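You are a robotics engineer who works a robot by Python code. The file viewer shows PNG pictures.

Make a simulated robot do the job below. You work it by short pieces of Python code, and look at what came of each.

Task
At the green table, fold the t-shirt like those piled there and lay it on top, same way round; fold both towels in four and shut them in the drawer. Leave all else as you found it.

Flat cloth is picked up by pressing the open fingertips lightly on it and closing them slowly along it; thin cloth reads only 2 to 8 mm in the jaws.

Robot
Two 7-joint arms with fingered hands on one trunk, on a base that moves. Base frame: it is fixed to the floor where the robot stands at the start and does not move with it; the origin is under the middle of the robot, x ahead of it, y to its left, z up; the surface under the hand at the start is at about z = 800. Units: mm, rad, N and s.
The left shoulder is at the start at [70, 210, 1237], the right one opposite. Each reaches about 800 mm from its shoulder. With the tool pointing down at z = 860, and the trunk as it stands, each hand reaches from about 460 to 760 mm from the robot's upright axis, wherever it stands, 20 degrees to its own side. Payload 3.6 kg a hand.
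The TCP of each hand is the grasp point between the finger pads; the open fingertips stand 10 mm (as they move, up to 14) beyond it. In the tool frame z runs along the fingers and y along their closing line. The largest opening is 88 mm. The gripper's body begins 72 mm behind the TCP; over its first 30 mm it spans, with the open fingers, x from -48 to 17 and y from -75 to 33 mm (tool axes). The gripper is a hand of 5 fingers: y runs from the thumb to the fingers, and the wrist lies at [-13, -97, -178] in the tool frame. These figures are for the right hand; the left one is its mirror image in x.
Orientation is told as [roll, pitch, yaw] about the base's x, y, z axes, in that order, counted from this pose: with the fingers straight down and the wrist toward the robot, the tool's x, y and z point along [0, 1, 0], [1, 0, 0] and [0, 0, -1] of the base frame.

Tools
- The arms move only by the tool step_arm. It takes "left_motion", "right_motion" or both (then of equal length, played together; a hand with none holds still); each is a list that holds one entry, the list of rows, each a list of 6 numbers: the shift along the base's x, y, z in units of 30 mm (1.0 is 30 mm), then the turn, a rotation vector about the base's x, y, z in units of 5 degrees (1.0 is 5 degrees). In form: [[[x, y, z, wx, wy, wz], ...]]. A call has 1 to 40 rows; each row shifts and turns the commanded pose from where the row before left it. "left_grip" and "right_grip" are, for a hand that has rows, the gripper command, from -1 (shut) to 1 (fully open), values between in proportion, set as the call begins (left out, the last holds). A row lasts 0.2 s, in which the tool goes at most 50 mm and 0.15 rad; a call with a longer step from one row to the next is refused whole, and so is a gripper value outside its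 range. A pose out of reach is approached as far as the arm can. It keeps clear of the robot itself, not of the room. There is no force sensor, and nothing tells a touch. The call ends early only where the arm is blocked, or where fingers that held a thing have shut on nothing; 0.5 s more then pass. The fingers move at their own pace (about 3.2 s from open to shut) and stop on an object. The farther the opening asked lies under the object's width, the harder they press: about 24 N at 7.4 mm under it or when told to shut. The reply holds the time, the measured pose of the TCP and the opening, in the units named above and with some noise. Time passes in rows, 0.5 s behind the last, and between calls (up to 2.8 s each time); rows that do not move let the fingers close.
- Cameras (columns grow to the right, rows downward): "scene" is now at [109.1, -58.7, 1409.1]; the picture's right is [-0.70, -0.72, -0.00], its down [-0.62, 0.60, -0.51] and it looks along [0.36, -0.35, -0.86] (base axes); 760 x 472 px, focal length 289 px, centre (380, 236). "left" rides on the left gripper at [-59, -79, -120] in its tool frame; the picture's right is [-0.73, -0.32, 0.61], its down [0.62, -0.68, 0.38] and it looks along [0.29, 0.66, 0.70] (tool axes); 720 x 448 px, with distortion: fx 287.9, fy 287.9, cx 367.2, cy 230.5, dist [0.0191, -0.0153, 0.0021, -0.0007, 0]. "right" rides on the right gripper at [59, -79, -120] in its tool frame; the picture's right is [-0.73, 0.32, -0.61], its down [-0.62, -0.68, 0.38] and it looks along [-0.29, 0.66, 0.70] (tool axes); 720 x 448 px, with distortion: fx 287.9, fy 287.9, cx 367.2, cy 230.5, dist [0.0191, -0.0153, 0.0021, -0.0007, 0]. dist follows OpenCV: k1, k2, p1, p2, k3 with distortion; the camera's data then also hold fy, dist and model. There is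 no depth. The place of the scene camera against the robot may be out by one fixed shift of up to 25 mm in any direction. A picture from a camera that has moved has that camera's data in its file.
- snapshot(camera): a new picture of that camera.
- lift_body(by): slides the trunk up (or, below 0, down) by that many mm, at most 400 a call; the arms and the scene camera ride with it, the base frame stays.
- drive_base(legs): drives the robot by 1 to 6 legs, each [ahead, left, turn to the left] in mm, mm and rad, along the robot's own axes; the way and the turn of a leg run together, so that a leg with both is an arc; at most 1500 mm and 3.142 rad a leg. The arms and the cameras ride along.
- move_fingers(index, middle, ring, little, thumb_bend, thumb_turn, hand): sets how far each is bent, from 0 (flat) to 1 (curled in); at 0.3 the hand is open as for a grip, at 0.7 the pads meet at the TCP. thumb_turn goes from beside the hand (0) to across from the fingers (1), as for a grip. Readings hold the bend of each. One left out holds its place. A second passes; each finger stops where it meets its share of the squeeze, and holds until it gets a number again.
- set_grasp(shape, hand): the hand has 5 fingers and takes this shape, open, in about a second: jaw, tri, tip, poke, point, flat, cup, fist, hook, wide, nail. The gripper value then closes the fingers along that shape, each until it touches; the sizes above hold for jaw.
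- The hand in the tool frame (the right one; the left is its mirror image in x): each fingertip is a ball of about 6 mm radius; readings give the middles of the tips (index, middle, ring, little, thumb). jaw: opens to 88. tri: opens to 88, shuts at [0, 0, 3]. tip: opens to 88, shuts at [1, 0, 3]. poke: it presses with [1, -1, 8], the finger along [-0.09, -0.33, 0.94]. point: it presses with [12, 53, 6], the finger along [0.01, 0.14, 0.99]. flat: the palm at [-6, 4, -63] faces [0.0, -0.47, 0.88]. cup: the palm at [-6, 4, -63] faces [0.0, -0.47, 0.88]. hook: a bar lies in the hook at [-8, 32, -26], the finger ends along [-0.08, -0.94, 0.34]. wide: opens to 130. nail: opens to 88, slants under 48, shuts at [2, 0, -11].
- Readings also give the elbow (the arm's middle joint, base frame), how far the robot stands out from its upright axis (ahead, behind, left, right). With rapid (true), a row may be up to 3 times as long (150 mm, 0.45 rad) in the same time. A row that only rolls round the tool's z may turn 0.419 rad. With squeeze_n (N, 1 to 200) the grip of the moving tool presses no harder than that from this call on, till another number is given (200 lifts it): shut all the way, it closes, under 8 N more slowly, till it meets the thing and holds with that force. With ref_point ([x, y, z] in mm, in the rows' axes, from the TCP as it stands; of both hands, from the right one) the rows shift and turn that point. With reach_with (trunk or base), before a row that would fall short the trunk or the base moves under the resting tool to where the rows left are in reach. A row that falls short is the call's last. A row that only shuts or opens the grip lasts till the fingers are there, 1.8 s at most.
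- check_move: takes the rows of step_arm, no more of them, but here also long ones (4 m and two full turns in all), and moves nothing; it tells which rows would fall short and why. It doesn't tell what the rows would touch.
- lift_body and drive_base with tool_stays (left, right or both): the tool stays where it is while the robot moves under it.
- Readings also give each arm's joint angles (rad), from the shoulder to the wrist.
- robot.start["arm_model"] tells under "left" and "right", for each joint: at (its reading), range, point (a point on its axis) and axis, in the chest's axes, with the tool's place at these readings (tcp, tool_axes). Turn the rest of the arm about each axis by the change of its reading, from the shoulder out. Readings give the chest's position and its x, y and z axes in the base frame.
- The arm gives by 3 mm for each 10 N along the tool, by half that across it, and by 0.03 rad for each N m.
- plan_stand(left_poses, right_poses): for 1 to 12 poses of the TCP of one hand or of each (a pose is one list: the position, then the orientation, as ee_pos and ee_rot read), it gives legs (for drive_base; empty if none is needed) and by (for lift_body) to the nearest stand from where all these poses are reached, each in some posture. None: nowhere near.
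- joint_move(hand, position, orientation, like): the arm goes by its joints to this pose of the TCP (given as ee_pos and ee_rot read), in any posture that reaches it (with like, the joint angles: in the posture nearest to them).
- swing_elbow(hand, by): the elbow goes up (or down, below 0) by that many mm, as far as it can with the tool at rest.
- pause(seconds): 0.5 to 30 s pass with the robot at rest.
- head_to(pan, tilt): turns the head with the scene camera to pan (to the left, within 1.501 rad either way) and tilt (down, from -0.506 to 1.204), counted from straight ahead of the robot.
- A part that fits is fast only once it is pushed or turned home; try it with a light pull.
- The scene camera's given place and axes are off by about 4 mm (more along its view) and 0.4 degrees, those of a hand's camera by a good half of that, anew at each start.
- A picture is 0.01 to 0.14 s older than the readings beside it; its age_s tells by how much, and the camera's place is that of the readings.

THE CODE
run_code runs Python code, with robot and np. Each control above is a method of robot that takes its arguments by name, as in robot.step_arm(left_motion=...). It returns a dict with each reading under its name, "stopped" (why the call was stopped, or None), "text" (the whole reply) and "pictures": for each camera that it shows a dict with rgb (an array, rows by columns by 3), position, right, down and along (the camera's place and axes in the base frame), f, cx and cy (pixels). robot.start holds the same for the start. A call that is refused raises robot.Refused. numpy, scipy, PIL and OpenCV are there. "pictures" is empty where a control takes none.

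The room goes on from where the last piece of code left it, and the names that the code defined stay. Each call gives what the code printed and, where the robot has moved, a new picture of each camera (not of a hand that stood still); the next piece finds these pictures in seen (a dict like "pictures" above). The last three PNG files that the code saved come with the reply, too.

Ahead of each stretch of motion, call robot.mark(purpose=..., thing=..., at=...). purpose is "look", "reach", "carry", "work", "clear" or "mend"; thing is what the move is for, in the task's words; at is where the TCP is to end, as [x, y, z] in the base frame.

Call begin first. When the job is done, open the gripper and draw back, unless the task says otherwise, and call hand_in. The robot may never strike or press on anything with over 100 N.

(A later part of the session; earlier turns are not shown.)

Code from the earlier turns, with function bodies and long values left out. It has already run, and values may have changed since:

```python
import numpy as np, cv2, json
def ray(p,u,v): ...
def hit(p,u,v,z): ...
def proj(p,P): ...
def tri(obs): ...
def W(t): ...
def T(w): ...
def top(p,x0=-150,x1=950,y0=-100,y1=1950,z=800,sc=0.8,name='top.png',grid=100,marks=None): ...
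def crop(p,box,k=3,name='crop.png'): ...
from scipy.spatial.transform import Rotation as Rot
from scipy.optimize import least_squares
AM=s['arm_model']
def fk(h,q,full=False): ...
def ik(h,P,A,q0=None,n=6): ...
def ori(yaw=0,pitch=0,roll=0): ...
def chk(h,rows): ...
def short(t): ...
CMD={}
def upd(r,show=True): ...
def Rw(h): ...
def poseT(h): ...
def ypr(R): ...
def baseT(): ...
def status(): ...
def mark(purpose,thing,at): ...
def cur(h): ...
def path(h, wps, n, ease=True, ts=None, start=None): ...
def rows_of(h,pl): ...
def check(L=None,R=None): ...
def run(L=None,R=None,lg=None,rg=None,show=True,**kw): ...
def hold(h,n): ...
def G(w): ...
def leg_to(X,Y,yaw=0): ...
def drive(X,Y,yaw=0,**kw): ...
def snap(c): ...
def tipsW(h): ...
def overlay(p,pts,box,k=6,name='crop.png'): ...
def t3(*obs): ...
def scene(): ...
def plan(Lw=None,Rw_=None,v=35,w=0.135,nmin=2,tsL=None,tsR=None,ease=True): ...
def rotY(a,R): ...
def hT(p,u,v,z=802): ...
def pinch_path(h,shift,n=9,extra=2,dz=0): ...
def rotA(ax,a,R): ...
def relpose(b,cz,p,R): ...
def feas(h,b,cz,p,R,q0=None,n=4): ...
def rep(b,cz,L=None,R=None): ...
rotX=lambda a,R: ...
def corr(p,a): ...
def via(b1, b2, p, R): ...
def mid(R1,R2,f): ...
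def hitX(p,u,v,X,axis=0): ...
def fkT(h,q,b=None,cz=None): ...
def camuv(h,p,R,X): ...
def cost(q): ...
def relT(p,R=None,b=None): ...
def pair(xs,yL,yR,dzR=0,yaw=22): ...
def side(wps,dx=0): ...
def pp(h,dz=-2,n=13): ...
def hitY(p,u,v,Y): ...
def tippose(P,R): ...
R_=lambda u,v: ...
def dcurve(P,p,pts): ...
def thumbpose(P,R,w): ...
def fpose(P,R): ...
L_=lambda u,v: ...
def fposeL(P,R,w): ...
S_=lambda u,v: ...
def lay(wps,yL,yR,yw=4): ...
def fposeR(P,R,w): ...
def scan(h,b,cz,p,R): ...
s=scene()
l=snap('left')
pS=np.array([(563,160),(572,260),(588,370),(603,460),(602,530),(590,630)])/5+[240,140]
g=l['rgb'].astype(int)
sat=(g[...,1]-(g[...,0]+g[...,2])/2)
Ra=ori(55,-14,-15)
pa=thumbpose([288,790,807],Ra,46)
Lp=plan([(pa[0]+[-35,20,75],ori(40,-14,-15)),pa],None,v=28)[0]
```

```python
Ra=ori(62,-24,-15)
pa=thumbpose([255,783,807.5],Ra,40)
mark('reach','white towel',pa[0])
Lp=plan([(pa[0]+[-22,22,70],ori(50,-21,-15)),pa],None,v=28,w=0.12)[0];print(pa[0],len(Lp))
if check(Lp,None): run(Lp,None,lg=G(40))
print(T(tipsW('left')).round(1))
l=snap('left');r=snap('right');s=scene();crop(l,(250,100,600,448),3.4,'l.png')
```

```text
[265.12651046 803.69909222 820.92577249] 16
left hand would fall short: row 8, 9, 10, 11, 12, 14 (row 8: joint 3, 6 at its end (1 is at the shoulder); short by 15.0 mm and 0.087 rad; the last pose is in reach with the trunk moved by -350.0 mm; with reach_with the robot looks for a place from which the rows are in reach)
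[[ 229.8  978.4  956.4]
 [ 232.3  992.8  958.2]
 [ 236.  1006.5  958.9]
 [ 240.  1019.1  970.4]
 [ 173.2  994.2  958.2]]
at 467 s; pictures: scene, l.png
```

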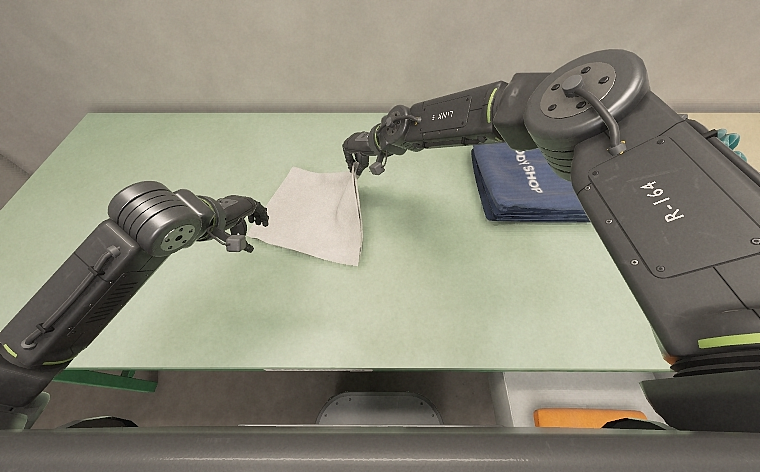

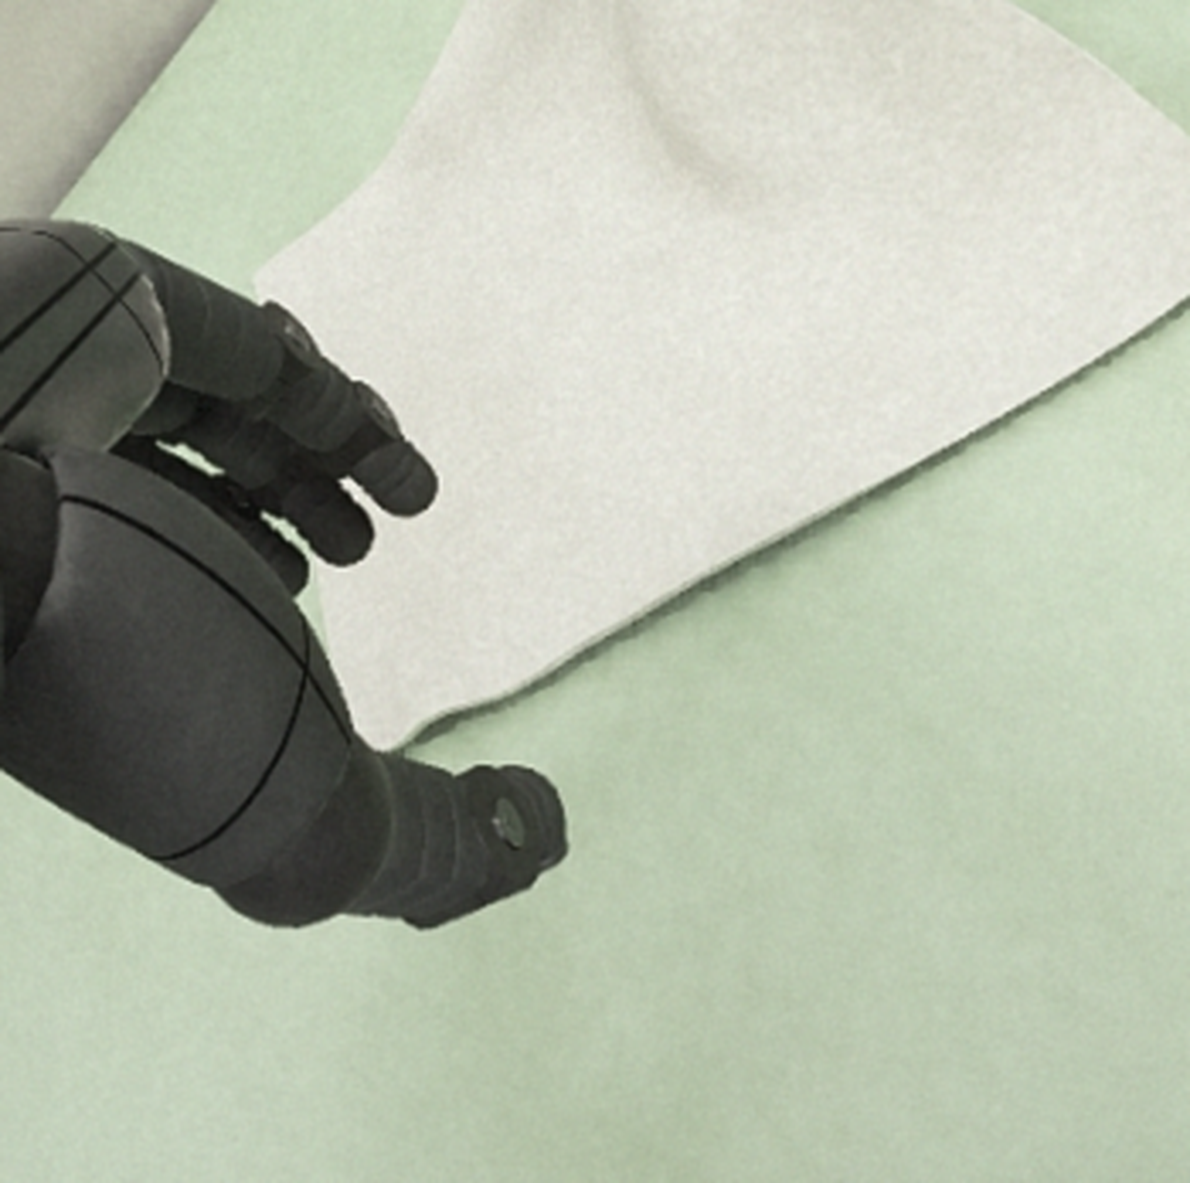

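```python
def quiet(L=None,R=None):
    kw={}
    if L:kw['left_motion']=[rows_of('left',L)]
    if R:kw['right_motion']=[rows_of('right',R)]
    t=robot.check_move(**kw)['text'];return 'ok' if 'fall short' not in t else t[t.find('row'):][:130]
for yw,p,ro in ((62,-24,-15),(55,-24,-20),(50,-22,-20),(45,-20,-20),(55,-15,-15)):
    Ra=ori(yw,p,ro);pa=thumbpose([255,783,807.5],Ra,40)
    for mid_ in ([([240,930,900],ori(5,-28,-18)),(pa[0]+[-5,25,50],ori(yw-20,p-4,ro-5))],[([260,940,900],ori(25,-35,-25)),(pa[0]+[0,25,50],ori(yw-5,p-6,ro-5))]):
        Lp=plan(mid_+[pa],None,v=28,w=0.12)[0];print(yw,p,ro,len(Lp),quiet(Lp))
```

```text
62 -24 -15 17 row 15, 16, 17 (row 15: the arm would meet the robot's body; short by 9.0 mm and 0.052 rad; the last pose is in reach with the tru
62 -24 -15 21 row 16, 17, 20, 21 (row 16: the arm would meet the robot's body; short by 6.0 mm and 0.035 rad; the last pose is in reach with the
55 -24 -20 16 ok
55 -24 -20 20 ok
50 -22 -20 17 ok
50 -22 -20 19 ok
45 -20 -20 18 ok
45 -20 -20 19 ok
55 -15 -15 16 row 16 (row 16: the arm would meet the robot's body; short by 9.0 mm and 0.052 rad; the last pose is in reach with the trunk moved
55 -15 -15 20 row 18, 19, 20 (row 18: the arm would meet the robot's body; short by 5.0 mm and 0.017 rad; the last pose is in reach with the tru
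at 467 s; pictures: scene
```

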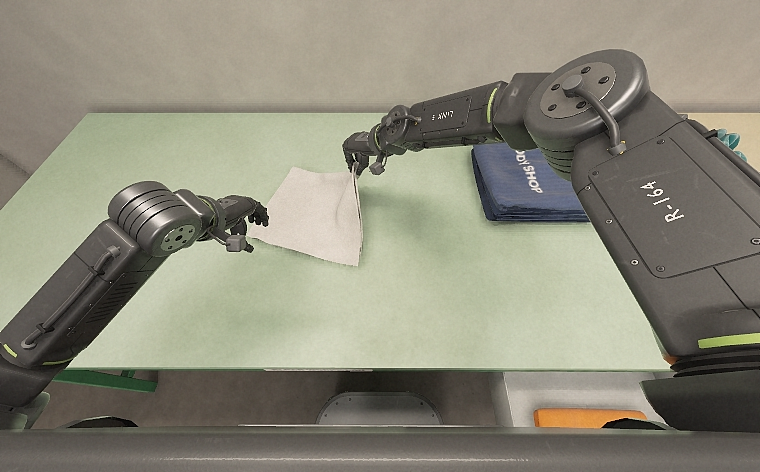

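```python
Ra=ori(50,-27,-20);pa=thumbpose([248,784,807.5],Ra,40)
mark('reach','white towel',pa[0])
Lp=plan([([235,930,905],ori(5,-29,-18)),(pa[0]+[-8,18,52],ori(35,-30,-23)),pa],None,v=28,w=0.12)[0];print(pa[0],len(Lp))
if check(Lp,None): run(Lp,None,lg=G(40))
print(T(tipsW('left')).round(1))
l=snap('left');r=snap('right');s=scene();crop(l,(250,100,600,448),3.4,'l.png')
```

```text
[261.56862109 801.76671958 822.04256501] 16
every row is in reach
l [261.4 800.6 822.6] [ 50.2 -27.1 -20. ] w 39.8 elb [-122.  913.  946.] q [ 0.04 -0.12 -0.7   1.49 -1.21 -1.31  1.76]
r [410.4 814.3 924.7] [ 55.2 -10.   -0.1] w 0.0 elb [ 151.  549. 1239.] q [ 1.61  0.07 -2.34  1.02 -0.35  0.2   2.3 ]
base [-2.240e+02  7.569e+02 -1.000e-01] chest z 1246.6 t 471.0
[[281.4 815.6 833.4]
 [272.  824.9 829.7]
 [262.5 836.2 827. ]
 [249.9 844.2 833.2]
 [246.7 782.1 808.6]]
at 471 s; pictures: scene, left, l.png
```

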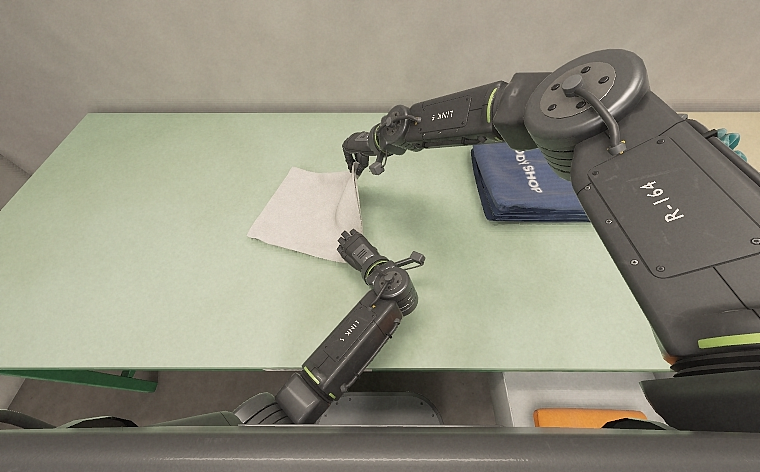

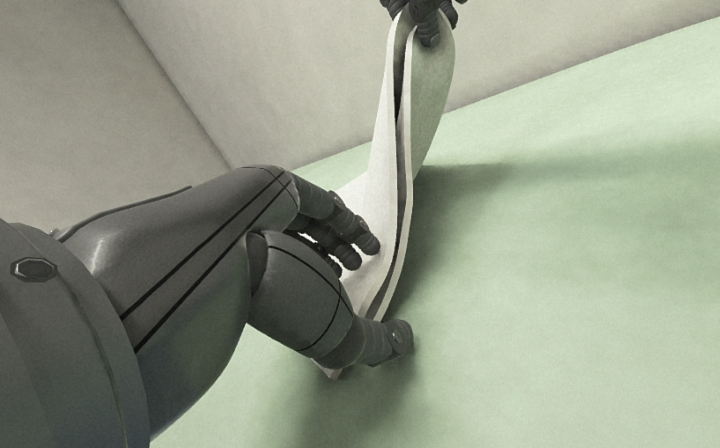

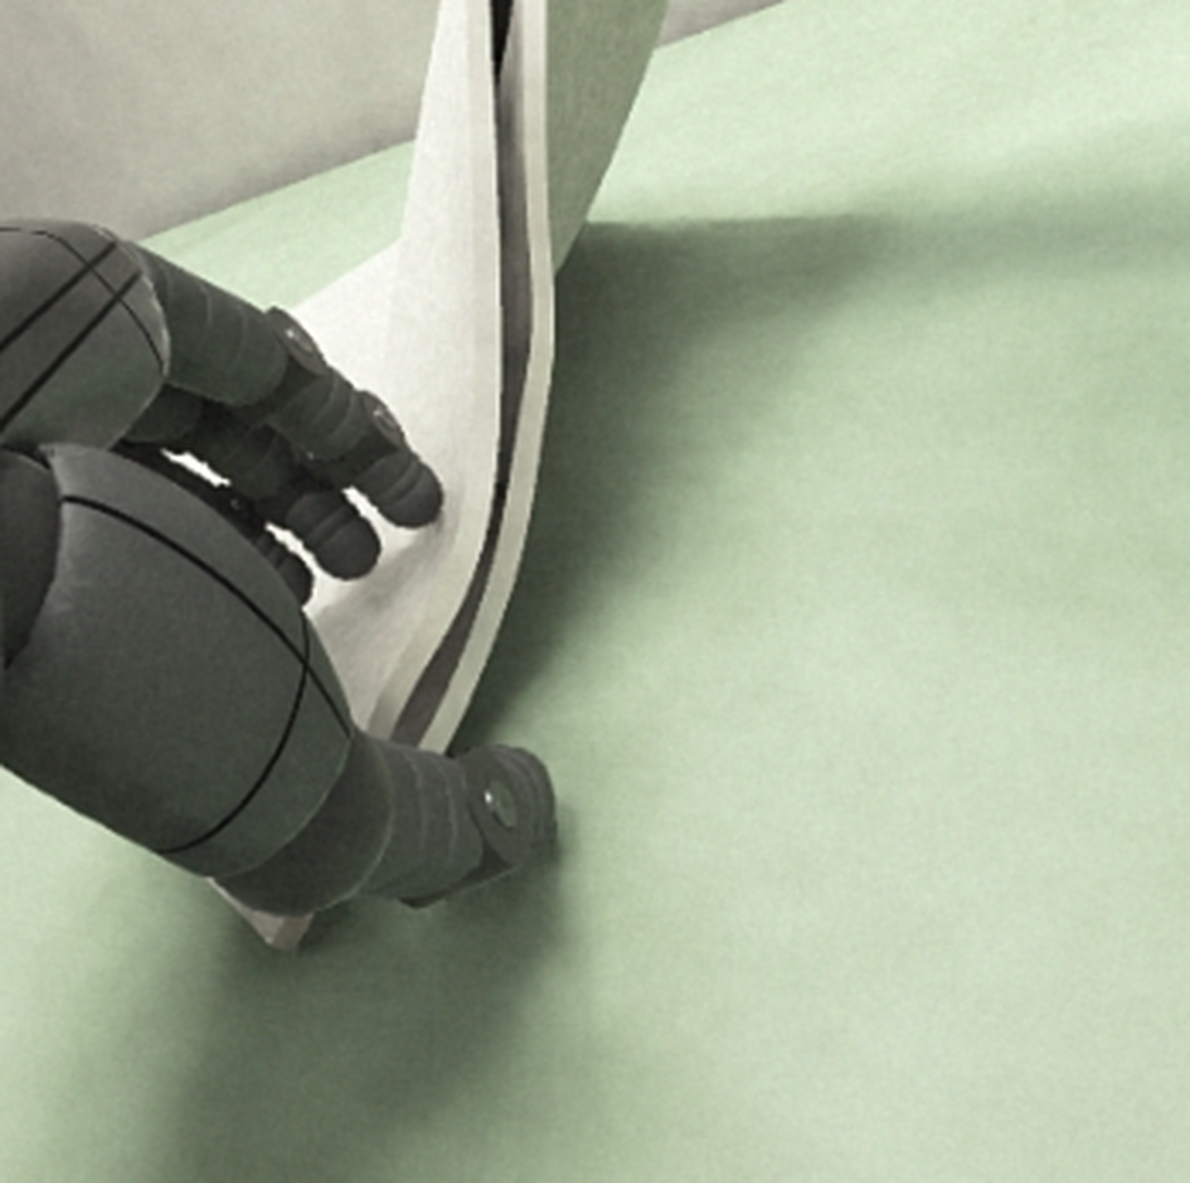

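```python
for Y in (796,800): print([hitY(l,250+u/3.4,100+v/3.4,Y).round().tolist() for u,v in ((447,750),(490,650),(520,570),(545,430),(553,300),(298,948))])
print([hitY(l,250+u/3.4,100+v/3.4,800).round().tolist() for u,v in ((365,730),(440,620),(478,520),(480,300))],T(l['position']))
```

```text
[[251.0, 796.0, 808.0], [267.0, 796.0, 814.0], [281.0, 796.0, 819.0], [300.0, 796.0, 834.0], [315.0, 796.0, 851.0], [217.0, 796.0, 808.0]]
[[254.0, 800.0, 805.0], [270.0, 800.0, 810.0], [284.0, 800.0, 816.0], [304.0, 800.0, 831.0], [320.0, 800.0, 849.0], [218.0, 800.0, 805.0]]
[[243.0, 800.0, 820.0], [264.0, 800.0, 822.0], [281.0, 800.0, 829.0], [303.0, 800.0, 858.0]] [188.79523639 690.60634859 904.9       ]
at 471 s; pictures: none, as the robot has not moved
```

```python
mark('work','white towel',[275,825,822])
Lp=[thumbpose(P,Ra,40) for P in ([253,785,807],[262,789,807],[267,796,807],[268,804,807],[267,810,807])]
pr,Rr=cur('right');Rp=[(pr+[0,0,14*f],Rr) for f in (0.3,0.7,1,1,1)]
if check(Lp,Rp): run(Lp,Rp)
print(T(tipsW('left')).round(1))
l=snap('left');crop(l,(250,100,600,448),3.4,'l.png')
```

```text
every row is in reach
l [280.4 826.8 822.6] [ 50.2 -27.1 -20. ] w 39.8 elb [-100.  943.  945.] q [ 0.12 -0.02 -0.73  1.5  -1.09 -1.34  1.78]
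r [410.6 815.5 938.9] [ 55.2 -10.   -0.1] w 0.0 elb [ 152.  548. 1252.] q [ 1.65  0.07 -2.35  1.05 -0.34  0.2   2.33]
base [-2.240e+02  7.569e+02 -1.000e-01] chest z 1246.5 t 473.3
[[300.5 841.8 833.4]
 [291.1 851.1 829.7]
 [281.6 862.4 827. ]
 [269.  870.4 833.2]
 [265.8 808.3 808.6]]
at 473 s; pictures: scene, right, left, l.png
```

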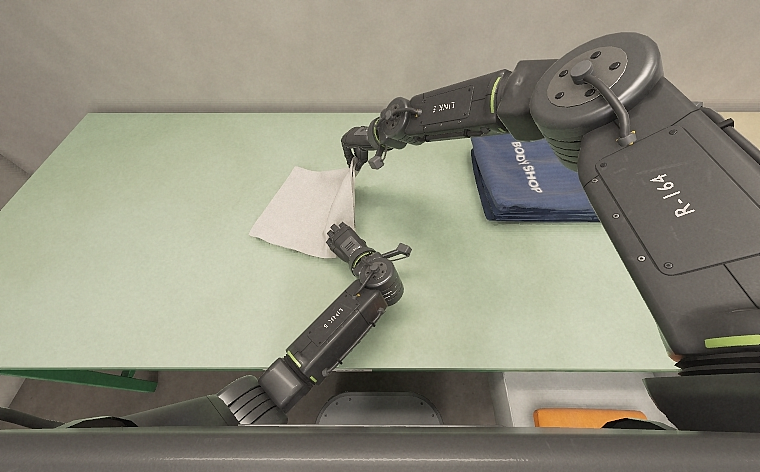

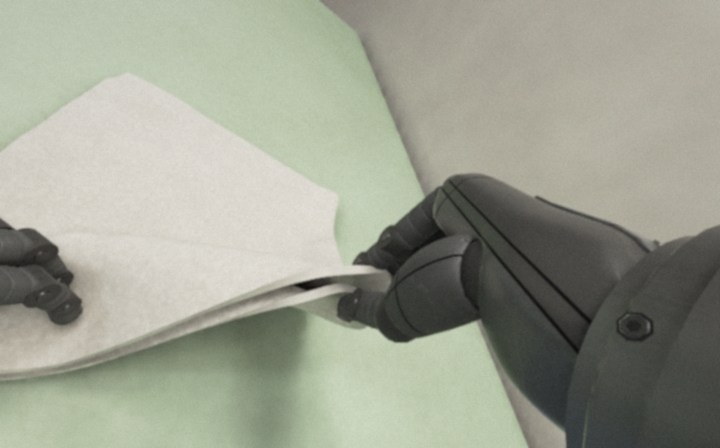

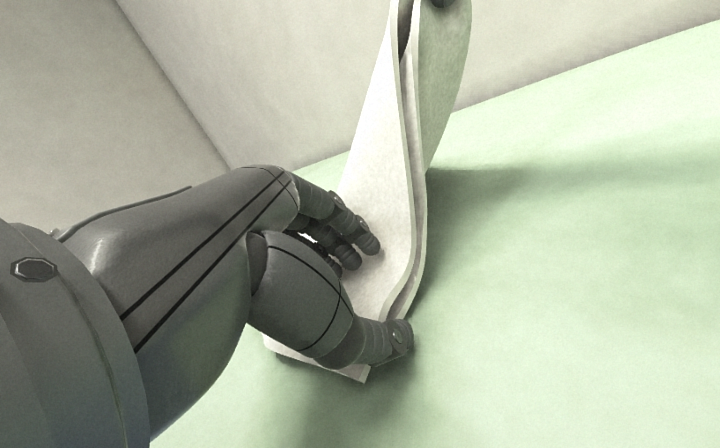

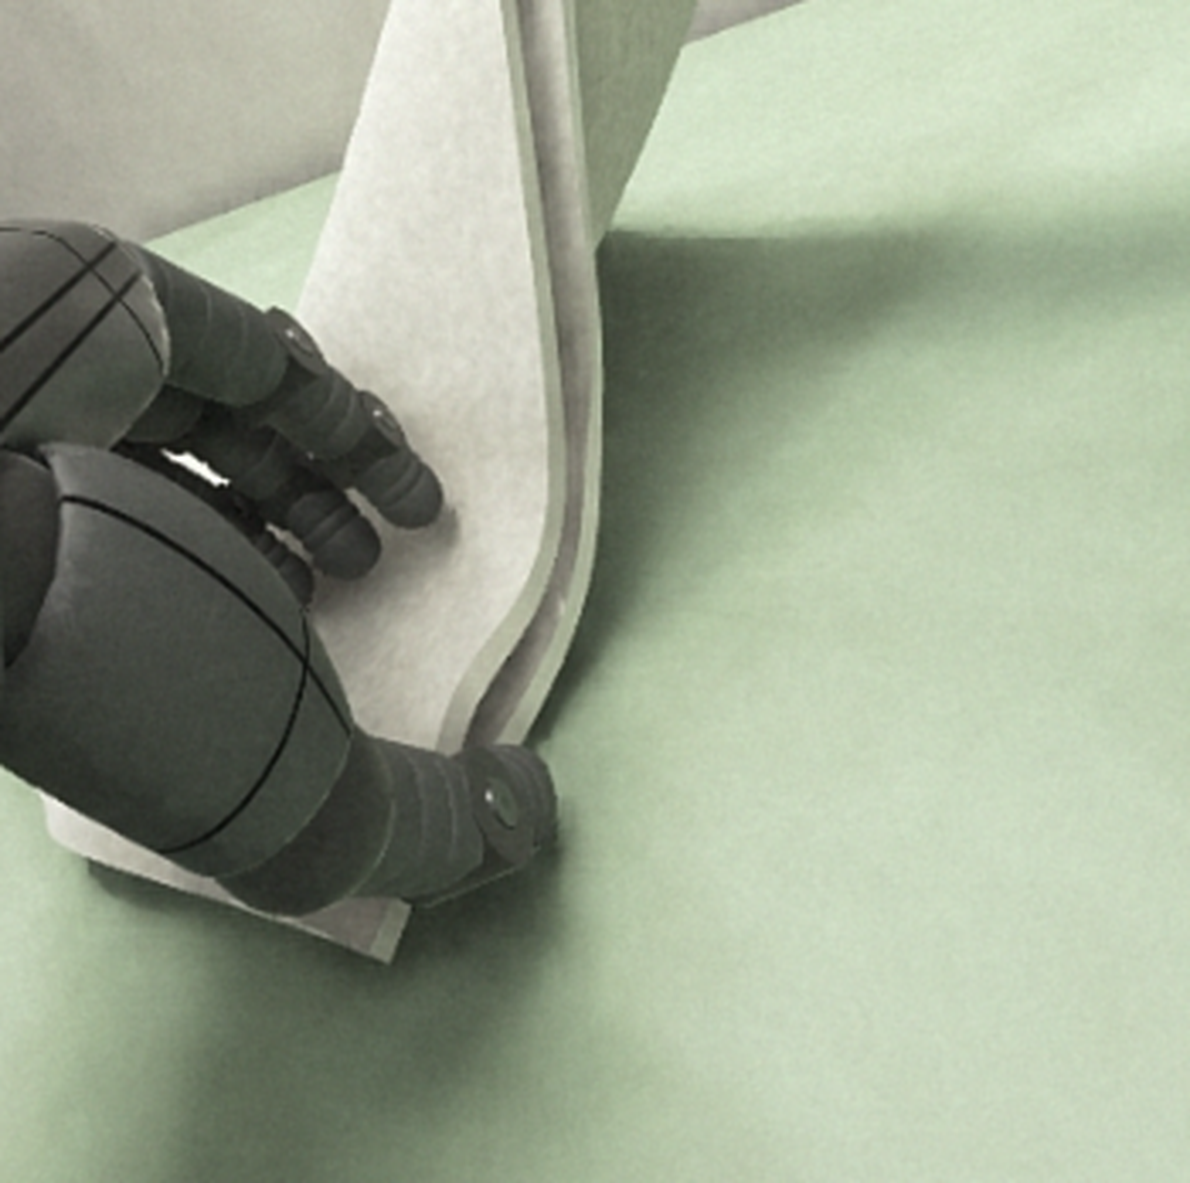

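```python
status()
import inspect
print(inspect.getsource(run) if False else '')
s=scene(); l=snap('left'); r=snap('right')
from PIL import Image
Image.fromarray(s['rgb']).resize((1520,944)).save('s.png')
Image.fromarray(l['rgb']).resize((1440,896)).save('l.png')
Image.fromarray(r['rgb']).resize((1440,896)).save('r.png')
print(T(tipsW('left')).round(0)); print(T(tipsW('right')).round(0))
```

```text
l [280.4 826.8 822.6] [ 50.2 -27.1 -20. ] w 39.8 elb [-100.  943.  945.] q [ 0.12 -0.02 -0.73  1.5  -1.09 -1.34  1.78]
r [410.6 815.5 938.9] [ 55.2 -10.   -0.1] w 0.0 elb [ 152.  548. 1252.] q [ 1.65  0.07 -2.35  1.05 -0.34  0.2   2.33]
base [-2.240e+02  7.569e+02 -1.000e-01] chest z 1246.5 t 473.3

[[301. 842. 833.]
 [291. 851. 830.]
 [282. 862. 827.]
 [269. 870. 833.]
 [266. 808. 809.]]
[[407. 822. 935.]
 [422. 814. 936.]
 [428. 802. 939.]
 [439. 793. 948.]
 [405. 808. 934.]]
at 473 s; pictures: s.png, l.png, r.png
```

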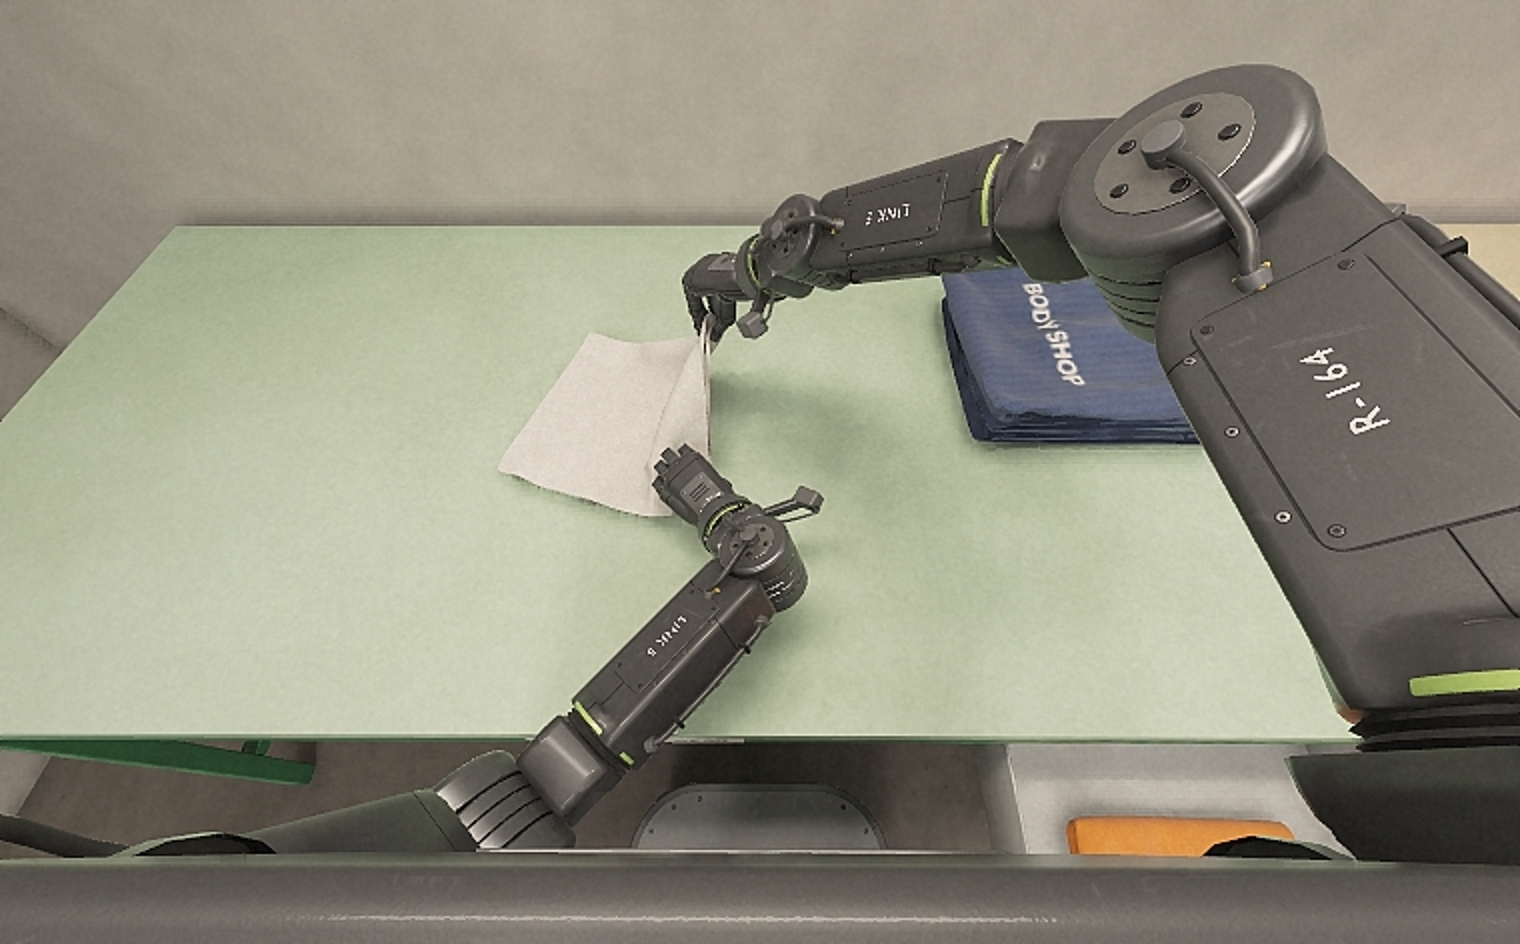

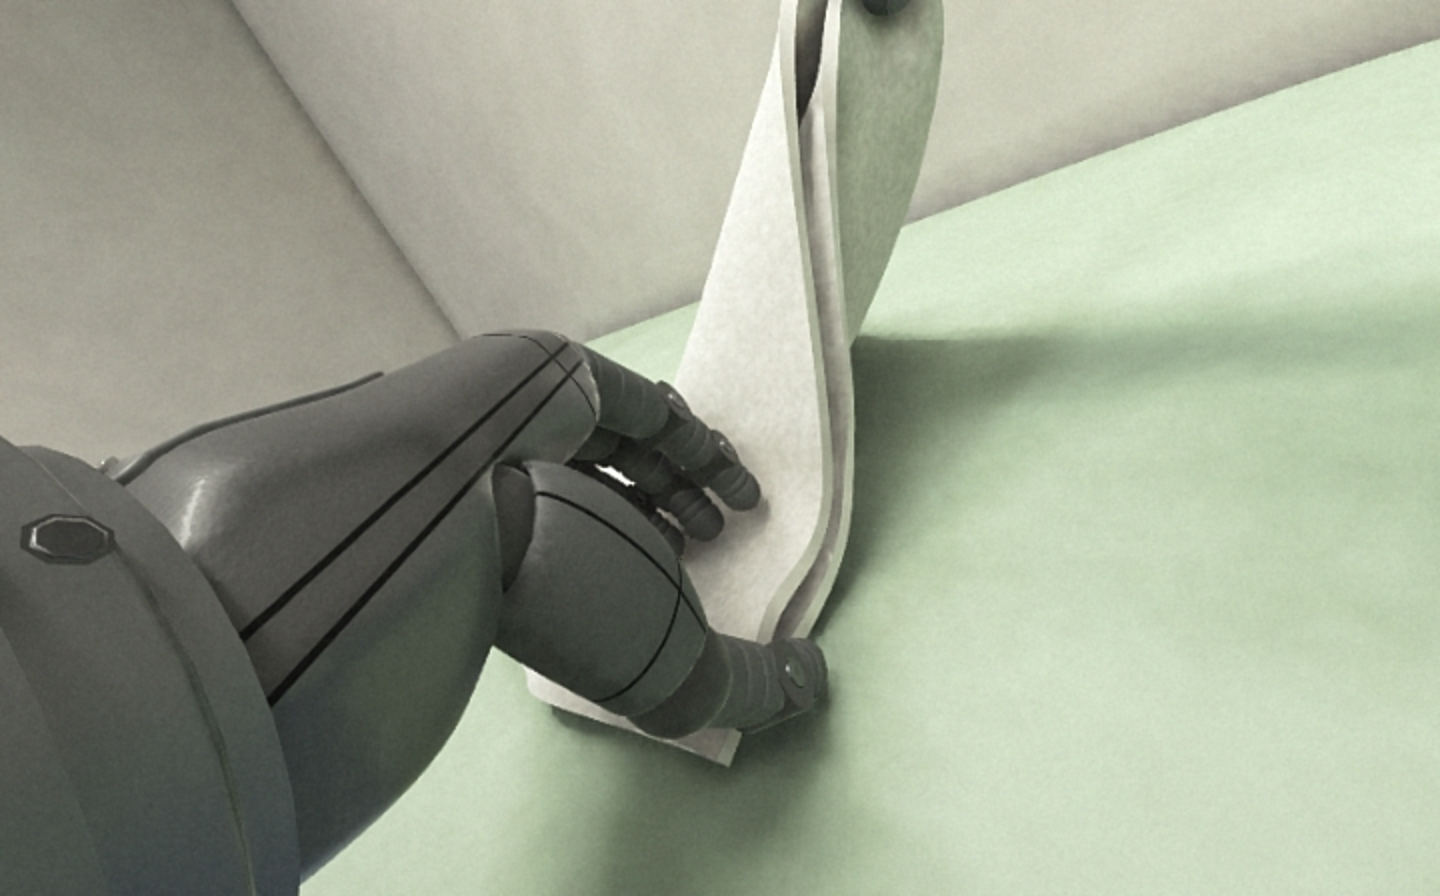

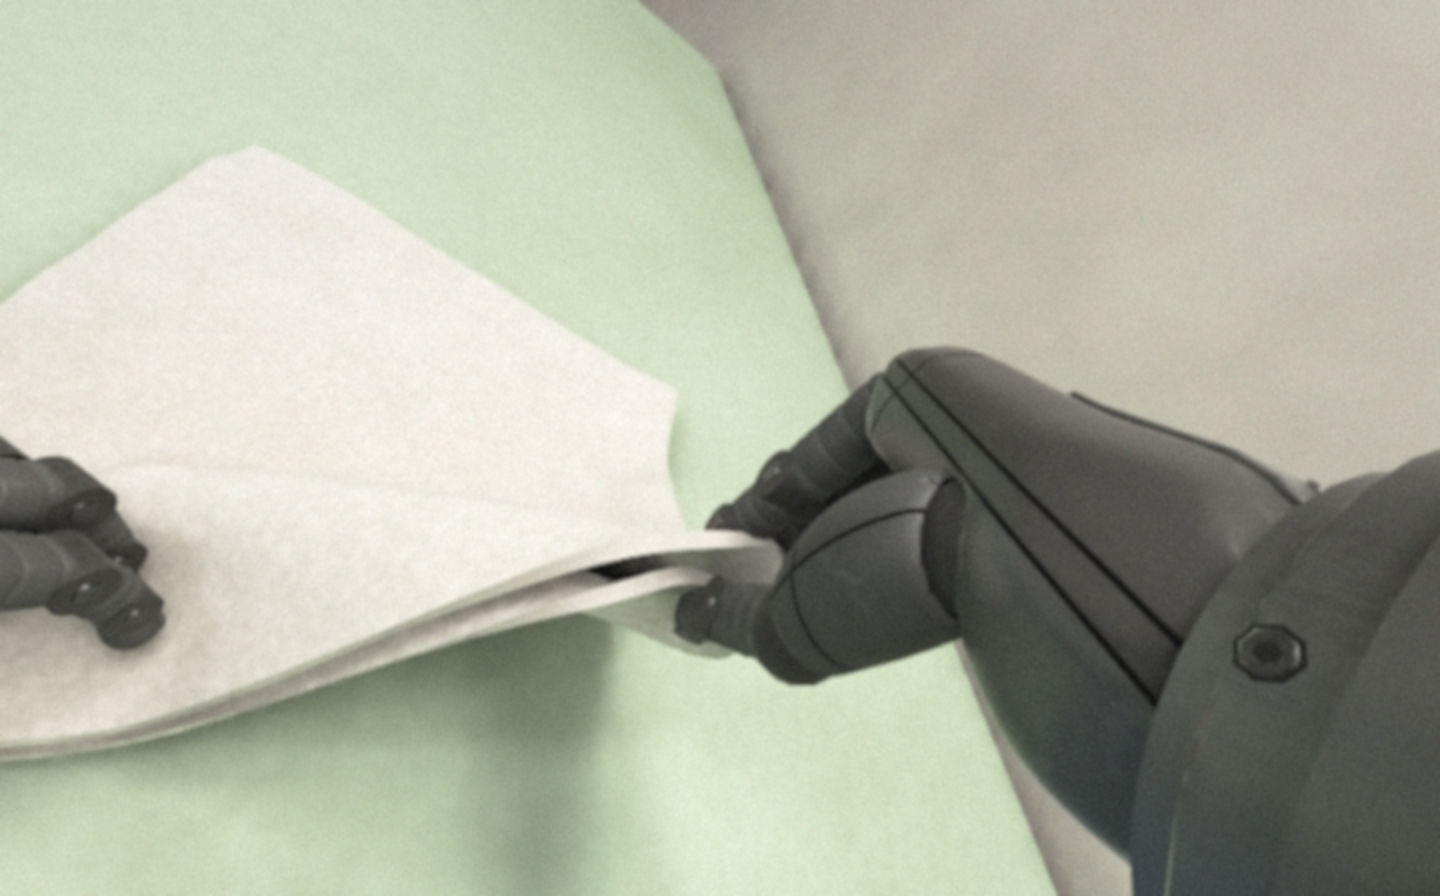

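```python
import inspect
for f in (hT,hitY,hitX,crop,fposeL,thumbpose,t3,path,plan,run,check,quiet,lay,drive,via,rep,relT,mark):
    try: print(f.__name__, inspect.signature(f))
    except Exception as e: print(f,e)
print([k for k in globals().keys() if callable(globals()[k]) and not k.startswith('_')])
crop(l,(330,230,470,400),7,'c.png')
```

```text
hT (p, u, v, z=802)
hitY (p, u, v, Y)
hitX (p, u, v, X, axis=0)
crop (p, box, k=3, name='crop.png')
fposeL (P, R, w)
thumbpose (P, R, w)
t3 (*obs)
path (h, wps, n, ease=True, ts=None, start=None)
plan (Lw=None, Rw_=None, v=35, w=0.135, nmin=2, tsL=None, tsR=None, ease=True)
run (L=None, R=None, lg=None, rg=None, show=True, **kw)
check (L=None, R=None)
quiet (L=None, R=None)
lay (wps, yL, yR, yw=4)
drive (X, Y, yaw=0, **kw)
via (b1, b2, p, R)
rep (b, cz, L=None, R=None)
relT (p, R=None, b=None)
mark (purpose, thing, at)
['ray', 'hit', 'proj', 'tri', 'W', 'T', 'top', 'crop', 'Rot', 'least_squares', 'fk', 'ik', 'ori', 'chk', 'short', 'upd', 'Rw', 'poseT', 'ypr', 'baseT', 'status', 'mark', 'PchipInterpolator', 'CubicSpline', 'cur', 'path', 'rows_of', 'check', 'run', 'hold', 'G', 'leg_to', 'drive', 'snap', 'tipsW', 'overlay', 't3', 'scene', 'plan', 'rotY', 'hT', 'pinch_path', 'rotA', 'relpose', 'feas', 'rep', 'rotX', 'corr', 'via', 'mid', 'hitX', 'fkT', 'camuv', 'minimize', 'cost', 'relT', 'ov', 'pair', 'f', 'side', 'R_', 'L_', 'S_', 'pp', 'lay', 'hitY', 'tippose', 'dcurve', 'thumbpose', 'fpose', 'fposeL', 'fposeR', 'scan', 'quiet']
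at 473 s; pictures: c.png
```

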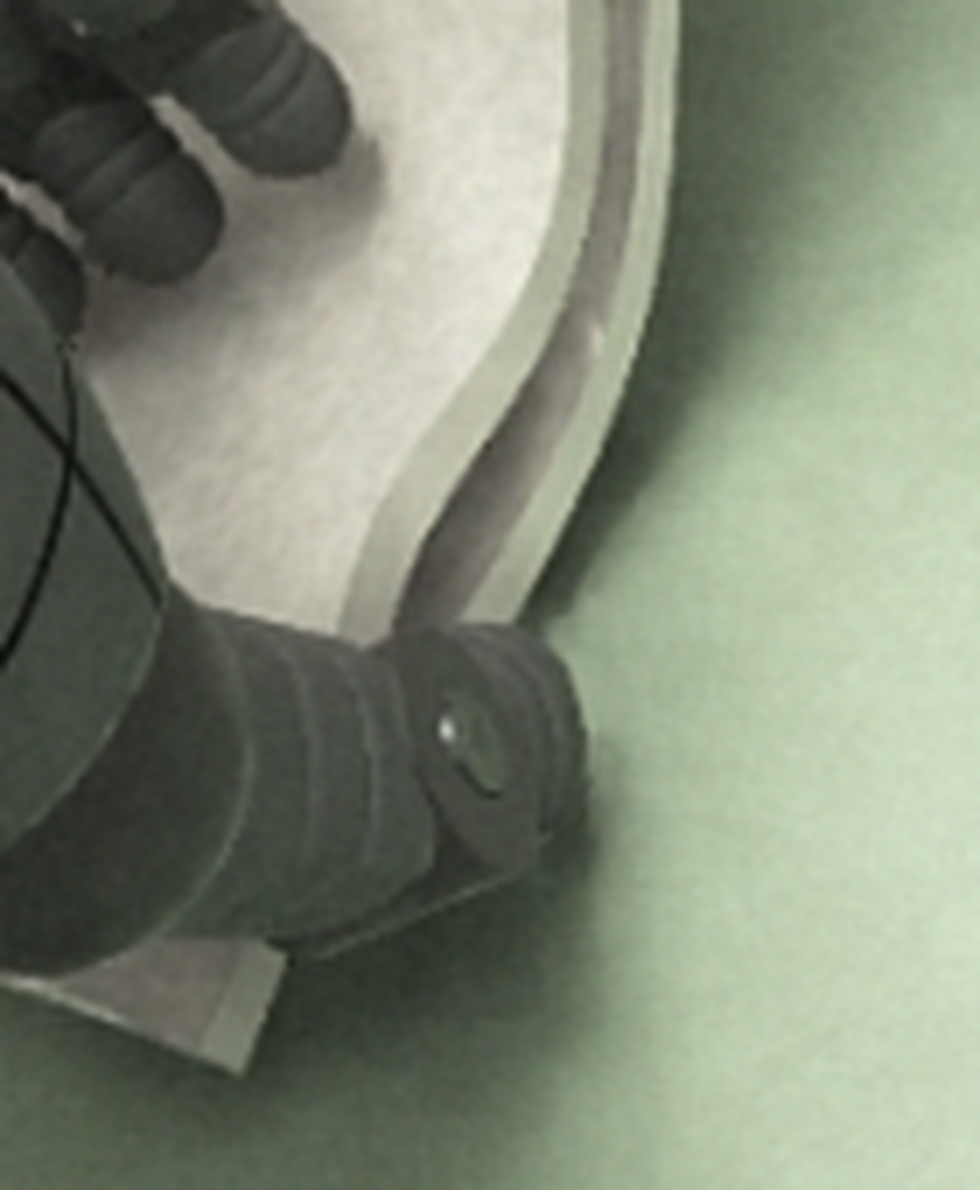

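```python
print(T(l['position']).round(0), T(r['position']).round(0), T(s['position']).round(0))
pts={'botlow':[(404.3,318.6),(413,298),(421.4,277.1),(427,244),(427,200),(424,150),(419,100),(419,50)],
     'toplow':[(387,318),(391,305),(405,285),(413,265),(416,244),(413,200),(405,130),(398,60)],
     'corner':[(364.5,383.5),(371,367),(330,369)]}
for k,v in pts.items():
    print(k)
    for u_,v_ in v:
        print((u_,v_),[np.round(hitY(l,u_,v_,Y),0).tolist() for Y in (808,814,820)])
print(hT(l,364.5,383.5,z=803),hT(l,364.5,383.5,z=810),hT(l,404.3,318.6,z=801))
for t in tipsW('left'): print(np.round(proj(l,t),1), np.round(proj(r,t),1), np.round(proj(s,t),1))
crop(s,(300,140,400,280),8,'c.png')
crop(r,(0,220,400,448),3,'c2.png')
```

```text
[208. 717. 905.] [ 305.  768. 1044.] [ -97.  751. 1422.]
botlow
(404.3, 318.6) [[273.0, 808.0, 811.0], [278.0, 814.0, 804.0], [282.0, 820.0, 798.0]]
(413, 298) [[284.0, 808.0, 814.0], [289.0, 814.0, 808.0], [294.0, 820.0, 802.0]]
(421.4, 277.1) [[295.0, 808.0, 818.0], [301.0, 814.0, 812.0], [307.0, 820.0, 806.0]]
(427, 244) [[310.0, 808.0, 828.0], [316.0, 814.0, 823.0], [323.0, 820.0, 818.0]]
(427, 200) [[324.0, 808.0, 847.0], [331.0, 814.0, 843.0], [339.0, 820.0, 840.0]]
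(424, 150) [[338.0, 808.0, 870.0], [346.0, 814.0, 868.0], [355.0, 820.0, 865.0]]
(419, 100) [[350.0, 808.0, 893.0], [359.0, 814.0, 892.0], [368.0, 820.0, 892.0]]
(419, 50) [[366.0, 808.0, 915.0], [376.0, 814.0, 915.0], [386.0, 820.0, 916.0]]
toplow
(387, 318) [[265.0, 808.0, 820.0], [269.0, 814.0, 814.0], [272.0, 820.0, 809.0]]
(391, 305) [[270.0, 808.0, 823.0], [274.0, 814.0, 817.0], [279.0, 820.0, 812.0]]
(405, 285) [[283.0, 808.0, 823.0], [288.0, 814.0, 818.0], [293.0, 820.0, 812.0]]
(413, 265) [[294.0, 808.0, 827.0], [300.0, 814.0, 822.0], [305.0, 820.0, 817.0]]
(416, 244) [[302.0, 808.0, 834.0], [308.0, 814.0, 829.0], [315.0, 820.0, 825.0]]
(413, 200) [[313.0, 808.0, 853.0], [320.0, 814.0, 850.0], [327.0, 820.0, 846.0]]
(405, 130) [[329.0, 808.0, 885.0], [337.0, 814.0, 883.0], [345.0, 820.0, 882.0]]
(398, 60) [[345.0, 808.0, 914.0], [354.0, 814.0, 915.0], [363.0, 820.0, 916.0]]
corner
(364.5, 383.5) [[239.0, 808.0, 808.0], [242.0, 814.0, 802.0], [244.0, 820.0, 795.0]]
(371, 367) [[246.0, 808.0, 811.0], [248.0, 814.0, 804.0], [251.0, 820.0, 798.0]]
(330, 369) [[232.0, 808.0, 828.0], [233.0, 814.0, 822.0], [235.0, 820.0, 817.0]]
[241.16542357 812.90497059 803.        ] [238.87231087 806.30866232 810.        ] [280.0052933  817.35057584 801.        ]
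[369.3 245.9] [ 63.2 308.3] [343.  228.6]
[352.1 259.9] [ 42.3 293.5] [339.1 232.6]
[332.8 272.2] [ 22.9 274.5] [334.3 236.5]
[306.3 277. ] [ -7.9 253. ] [330.2 239.6]
[397.2 333.5] [-47.7 394.8] [356.7 245.9]
at 473 s; pictures: c.png, c2.png
```

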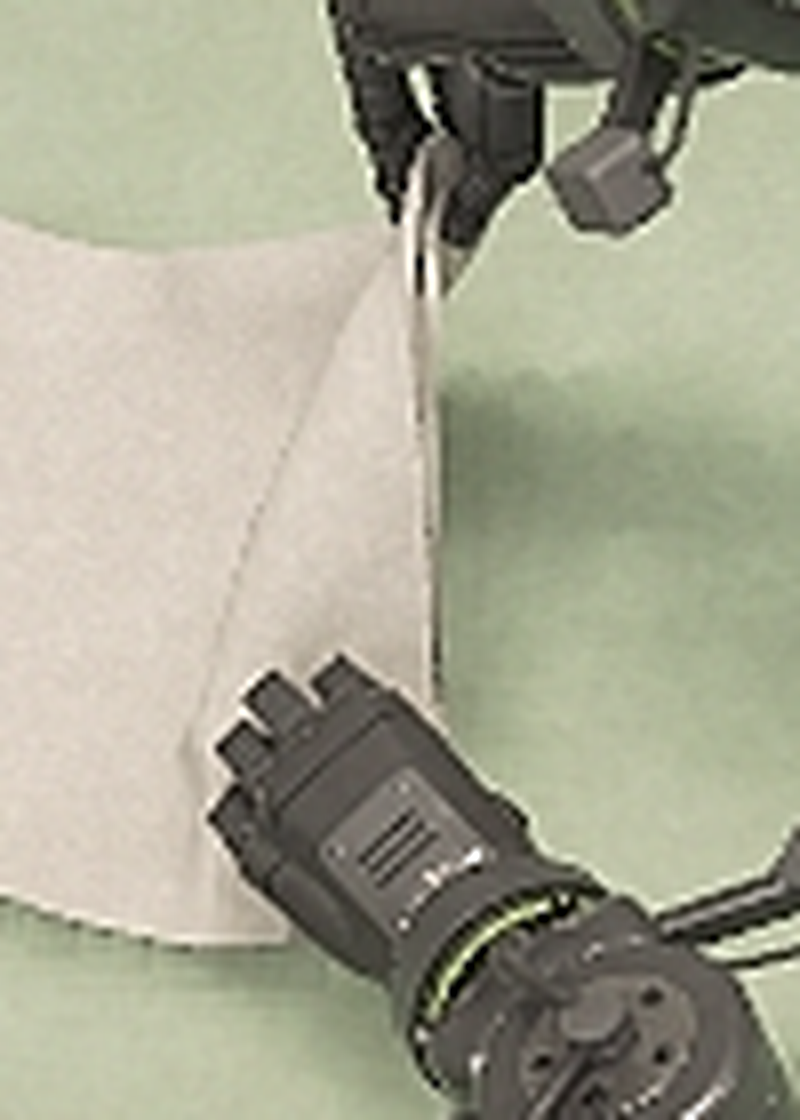

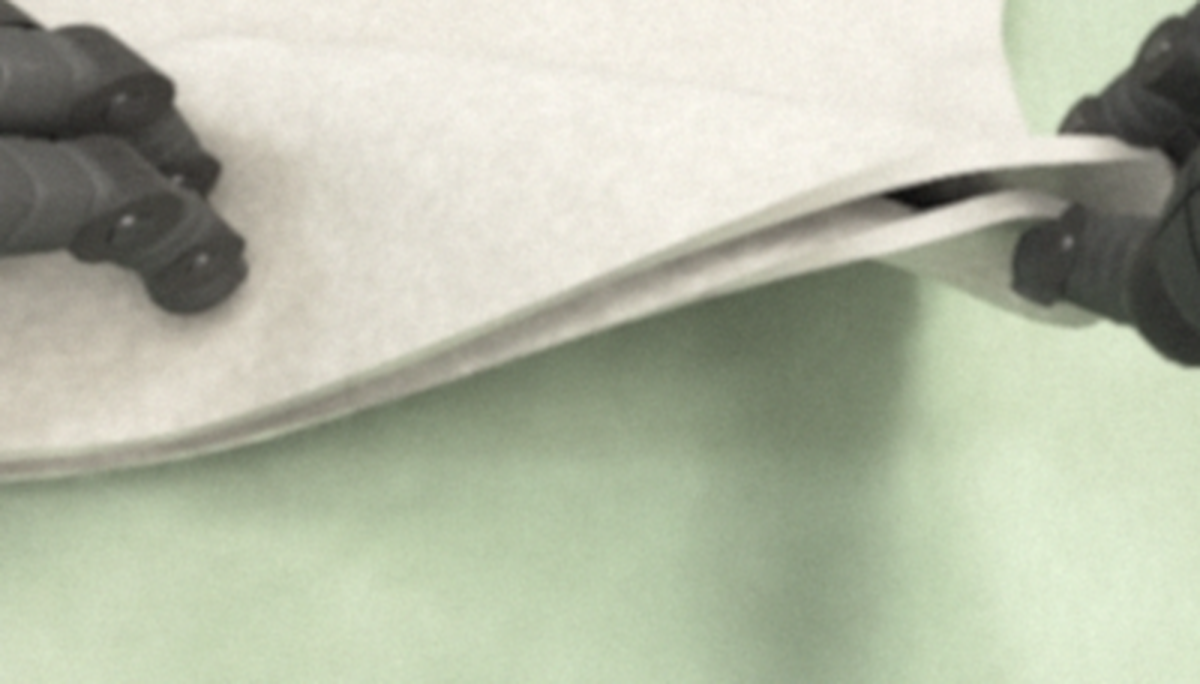

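```python
import dis
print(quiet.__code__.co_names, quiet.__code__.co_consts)
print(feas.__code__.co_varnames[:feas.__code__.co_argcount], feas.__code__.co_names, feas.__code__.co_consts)
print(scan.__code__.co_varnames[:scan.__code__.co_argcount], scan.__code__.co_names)
am=robot.start['arm_model']['left']
print(am if len(str(am))<2500 else str(am)[:2500])
R0=ori(50,-27,-20); print(R0.round(2) if hasattr(R0,'round') else R0)
print(cur('left'))
```

```text
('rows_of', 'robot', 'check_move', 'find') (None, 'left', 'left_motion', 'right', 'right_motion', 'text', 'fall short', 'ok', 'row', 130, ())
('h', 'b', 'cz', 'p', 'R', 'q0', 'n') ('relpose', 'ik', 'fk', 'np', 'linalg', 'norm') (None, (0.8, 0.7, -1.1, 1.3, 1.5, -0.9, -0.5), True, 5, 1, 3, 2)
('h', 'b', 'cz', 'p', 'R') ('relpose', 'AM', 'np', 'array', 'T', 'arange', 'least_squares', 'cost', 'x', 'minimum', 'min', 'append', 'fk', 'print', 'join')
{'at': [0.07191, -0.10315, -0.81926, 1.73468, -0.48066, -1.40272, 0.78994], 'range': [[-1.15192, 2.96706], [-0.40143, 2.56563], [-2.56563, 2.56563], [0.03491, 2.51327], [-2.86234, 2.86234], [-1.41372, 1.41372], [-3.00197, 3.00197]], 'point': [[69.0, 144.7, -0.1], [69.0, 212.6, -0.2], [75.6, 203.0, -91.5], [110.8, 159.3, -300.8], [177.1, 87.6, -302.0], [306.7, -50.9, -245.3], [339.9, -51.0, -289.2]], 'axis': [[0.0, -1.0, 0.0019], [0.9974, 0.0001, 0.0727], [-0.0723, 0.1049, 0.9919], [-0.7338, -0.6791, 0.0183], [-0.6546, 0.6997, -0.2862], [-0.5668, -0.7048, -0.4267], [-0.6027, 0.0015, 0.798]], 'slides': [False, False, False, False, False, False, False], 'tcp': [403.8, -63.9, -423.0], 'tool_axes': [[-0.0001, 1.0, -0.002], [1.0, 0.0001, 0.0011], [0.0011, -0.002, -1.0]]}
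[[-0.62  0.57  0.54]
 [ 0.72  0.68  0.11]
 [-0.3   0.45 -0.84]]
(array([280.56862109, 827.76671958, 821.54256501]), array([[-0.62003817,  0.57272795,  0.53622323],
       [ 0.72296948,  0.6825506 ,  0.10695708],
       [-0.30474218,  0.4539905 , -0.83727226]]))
at 473 s; pictures: none, as the robot has not moved
```

```python
qL=np.array([0.12,-0.02,-0.73,1.5,-1.09,-1.34,1.78]); qR=np.array([1.65,0.07,-2.35,1.05,-0.34,0.2,2.33])
print(feas('left',(-224,757,0),1246,np.array([280.4,826.8,822.6]),ori(50,-27,-20),qL,1))
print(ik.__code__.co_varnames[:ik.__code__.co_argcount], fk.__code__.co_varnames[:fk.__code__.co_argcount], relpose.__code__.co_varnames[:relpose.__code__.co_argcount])
print(fk('left',qL))
print(relpose((-224,757,0),1246,np.array([280.4,826.8,822.6]),ori(50,-27,-20)))
```

```text
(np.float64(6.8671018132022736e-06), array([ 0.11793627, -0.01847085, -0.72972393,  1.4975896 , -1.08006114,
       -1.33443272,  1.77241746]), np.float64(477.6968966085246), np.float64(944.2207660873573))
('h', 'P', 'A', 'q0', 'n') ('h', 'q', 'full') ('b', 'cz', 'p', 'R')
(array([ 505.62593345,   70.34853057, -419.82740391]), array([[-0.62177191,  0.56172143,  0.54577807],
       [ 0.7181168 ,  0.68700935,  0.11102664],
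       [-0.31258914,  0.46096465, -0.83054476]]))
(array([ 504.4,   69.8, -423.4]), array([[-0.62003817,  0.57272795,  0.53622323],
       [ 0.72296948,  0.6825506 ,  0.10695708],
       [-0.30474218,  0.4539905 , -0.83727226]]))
at 473 s; pictures: none, as the robot has not moved
```

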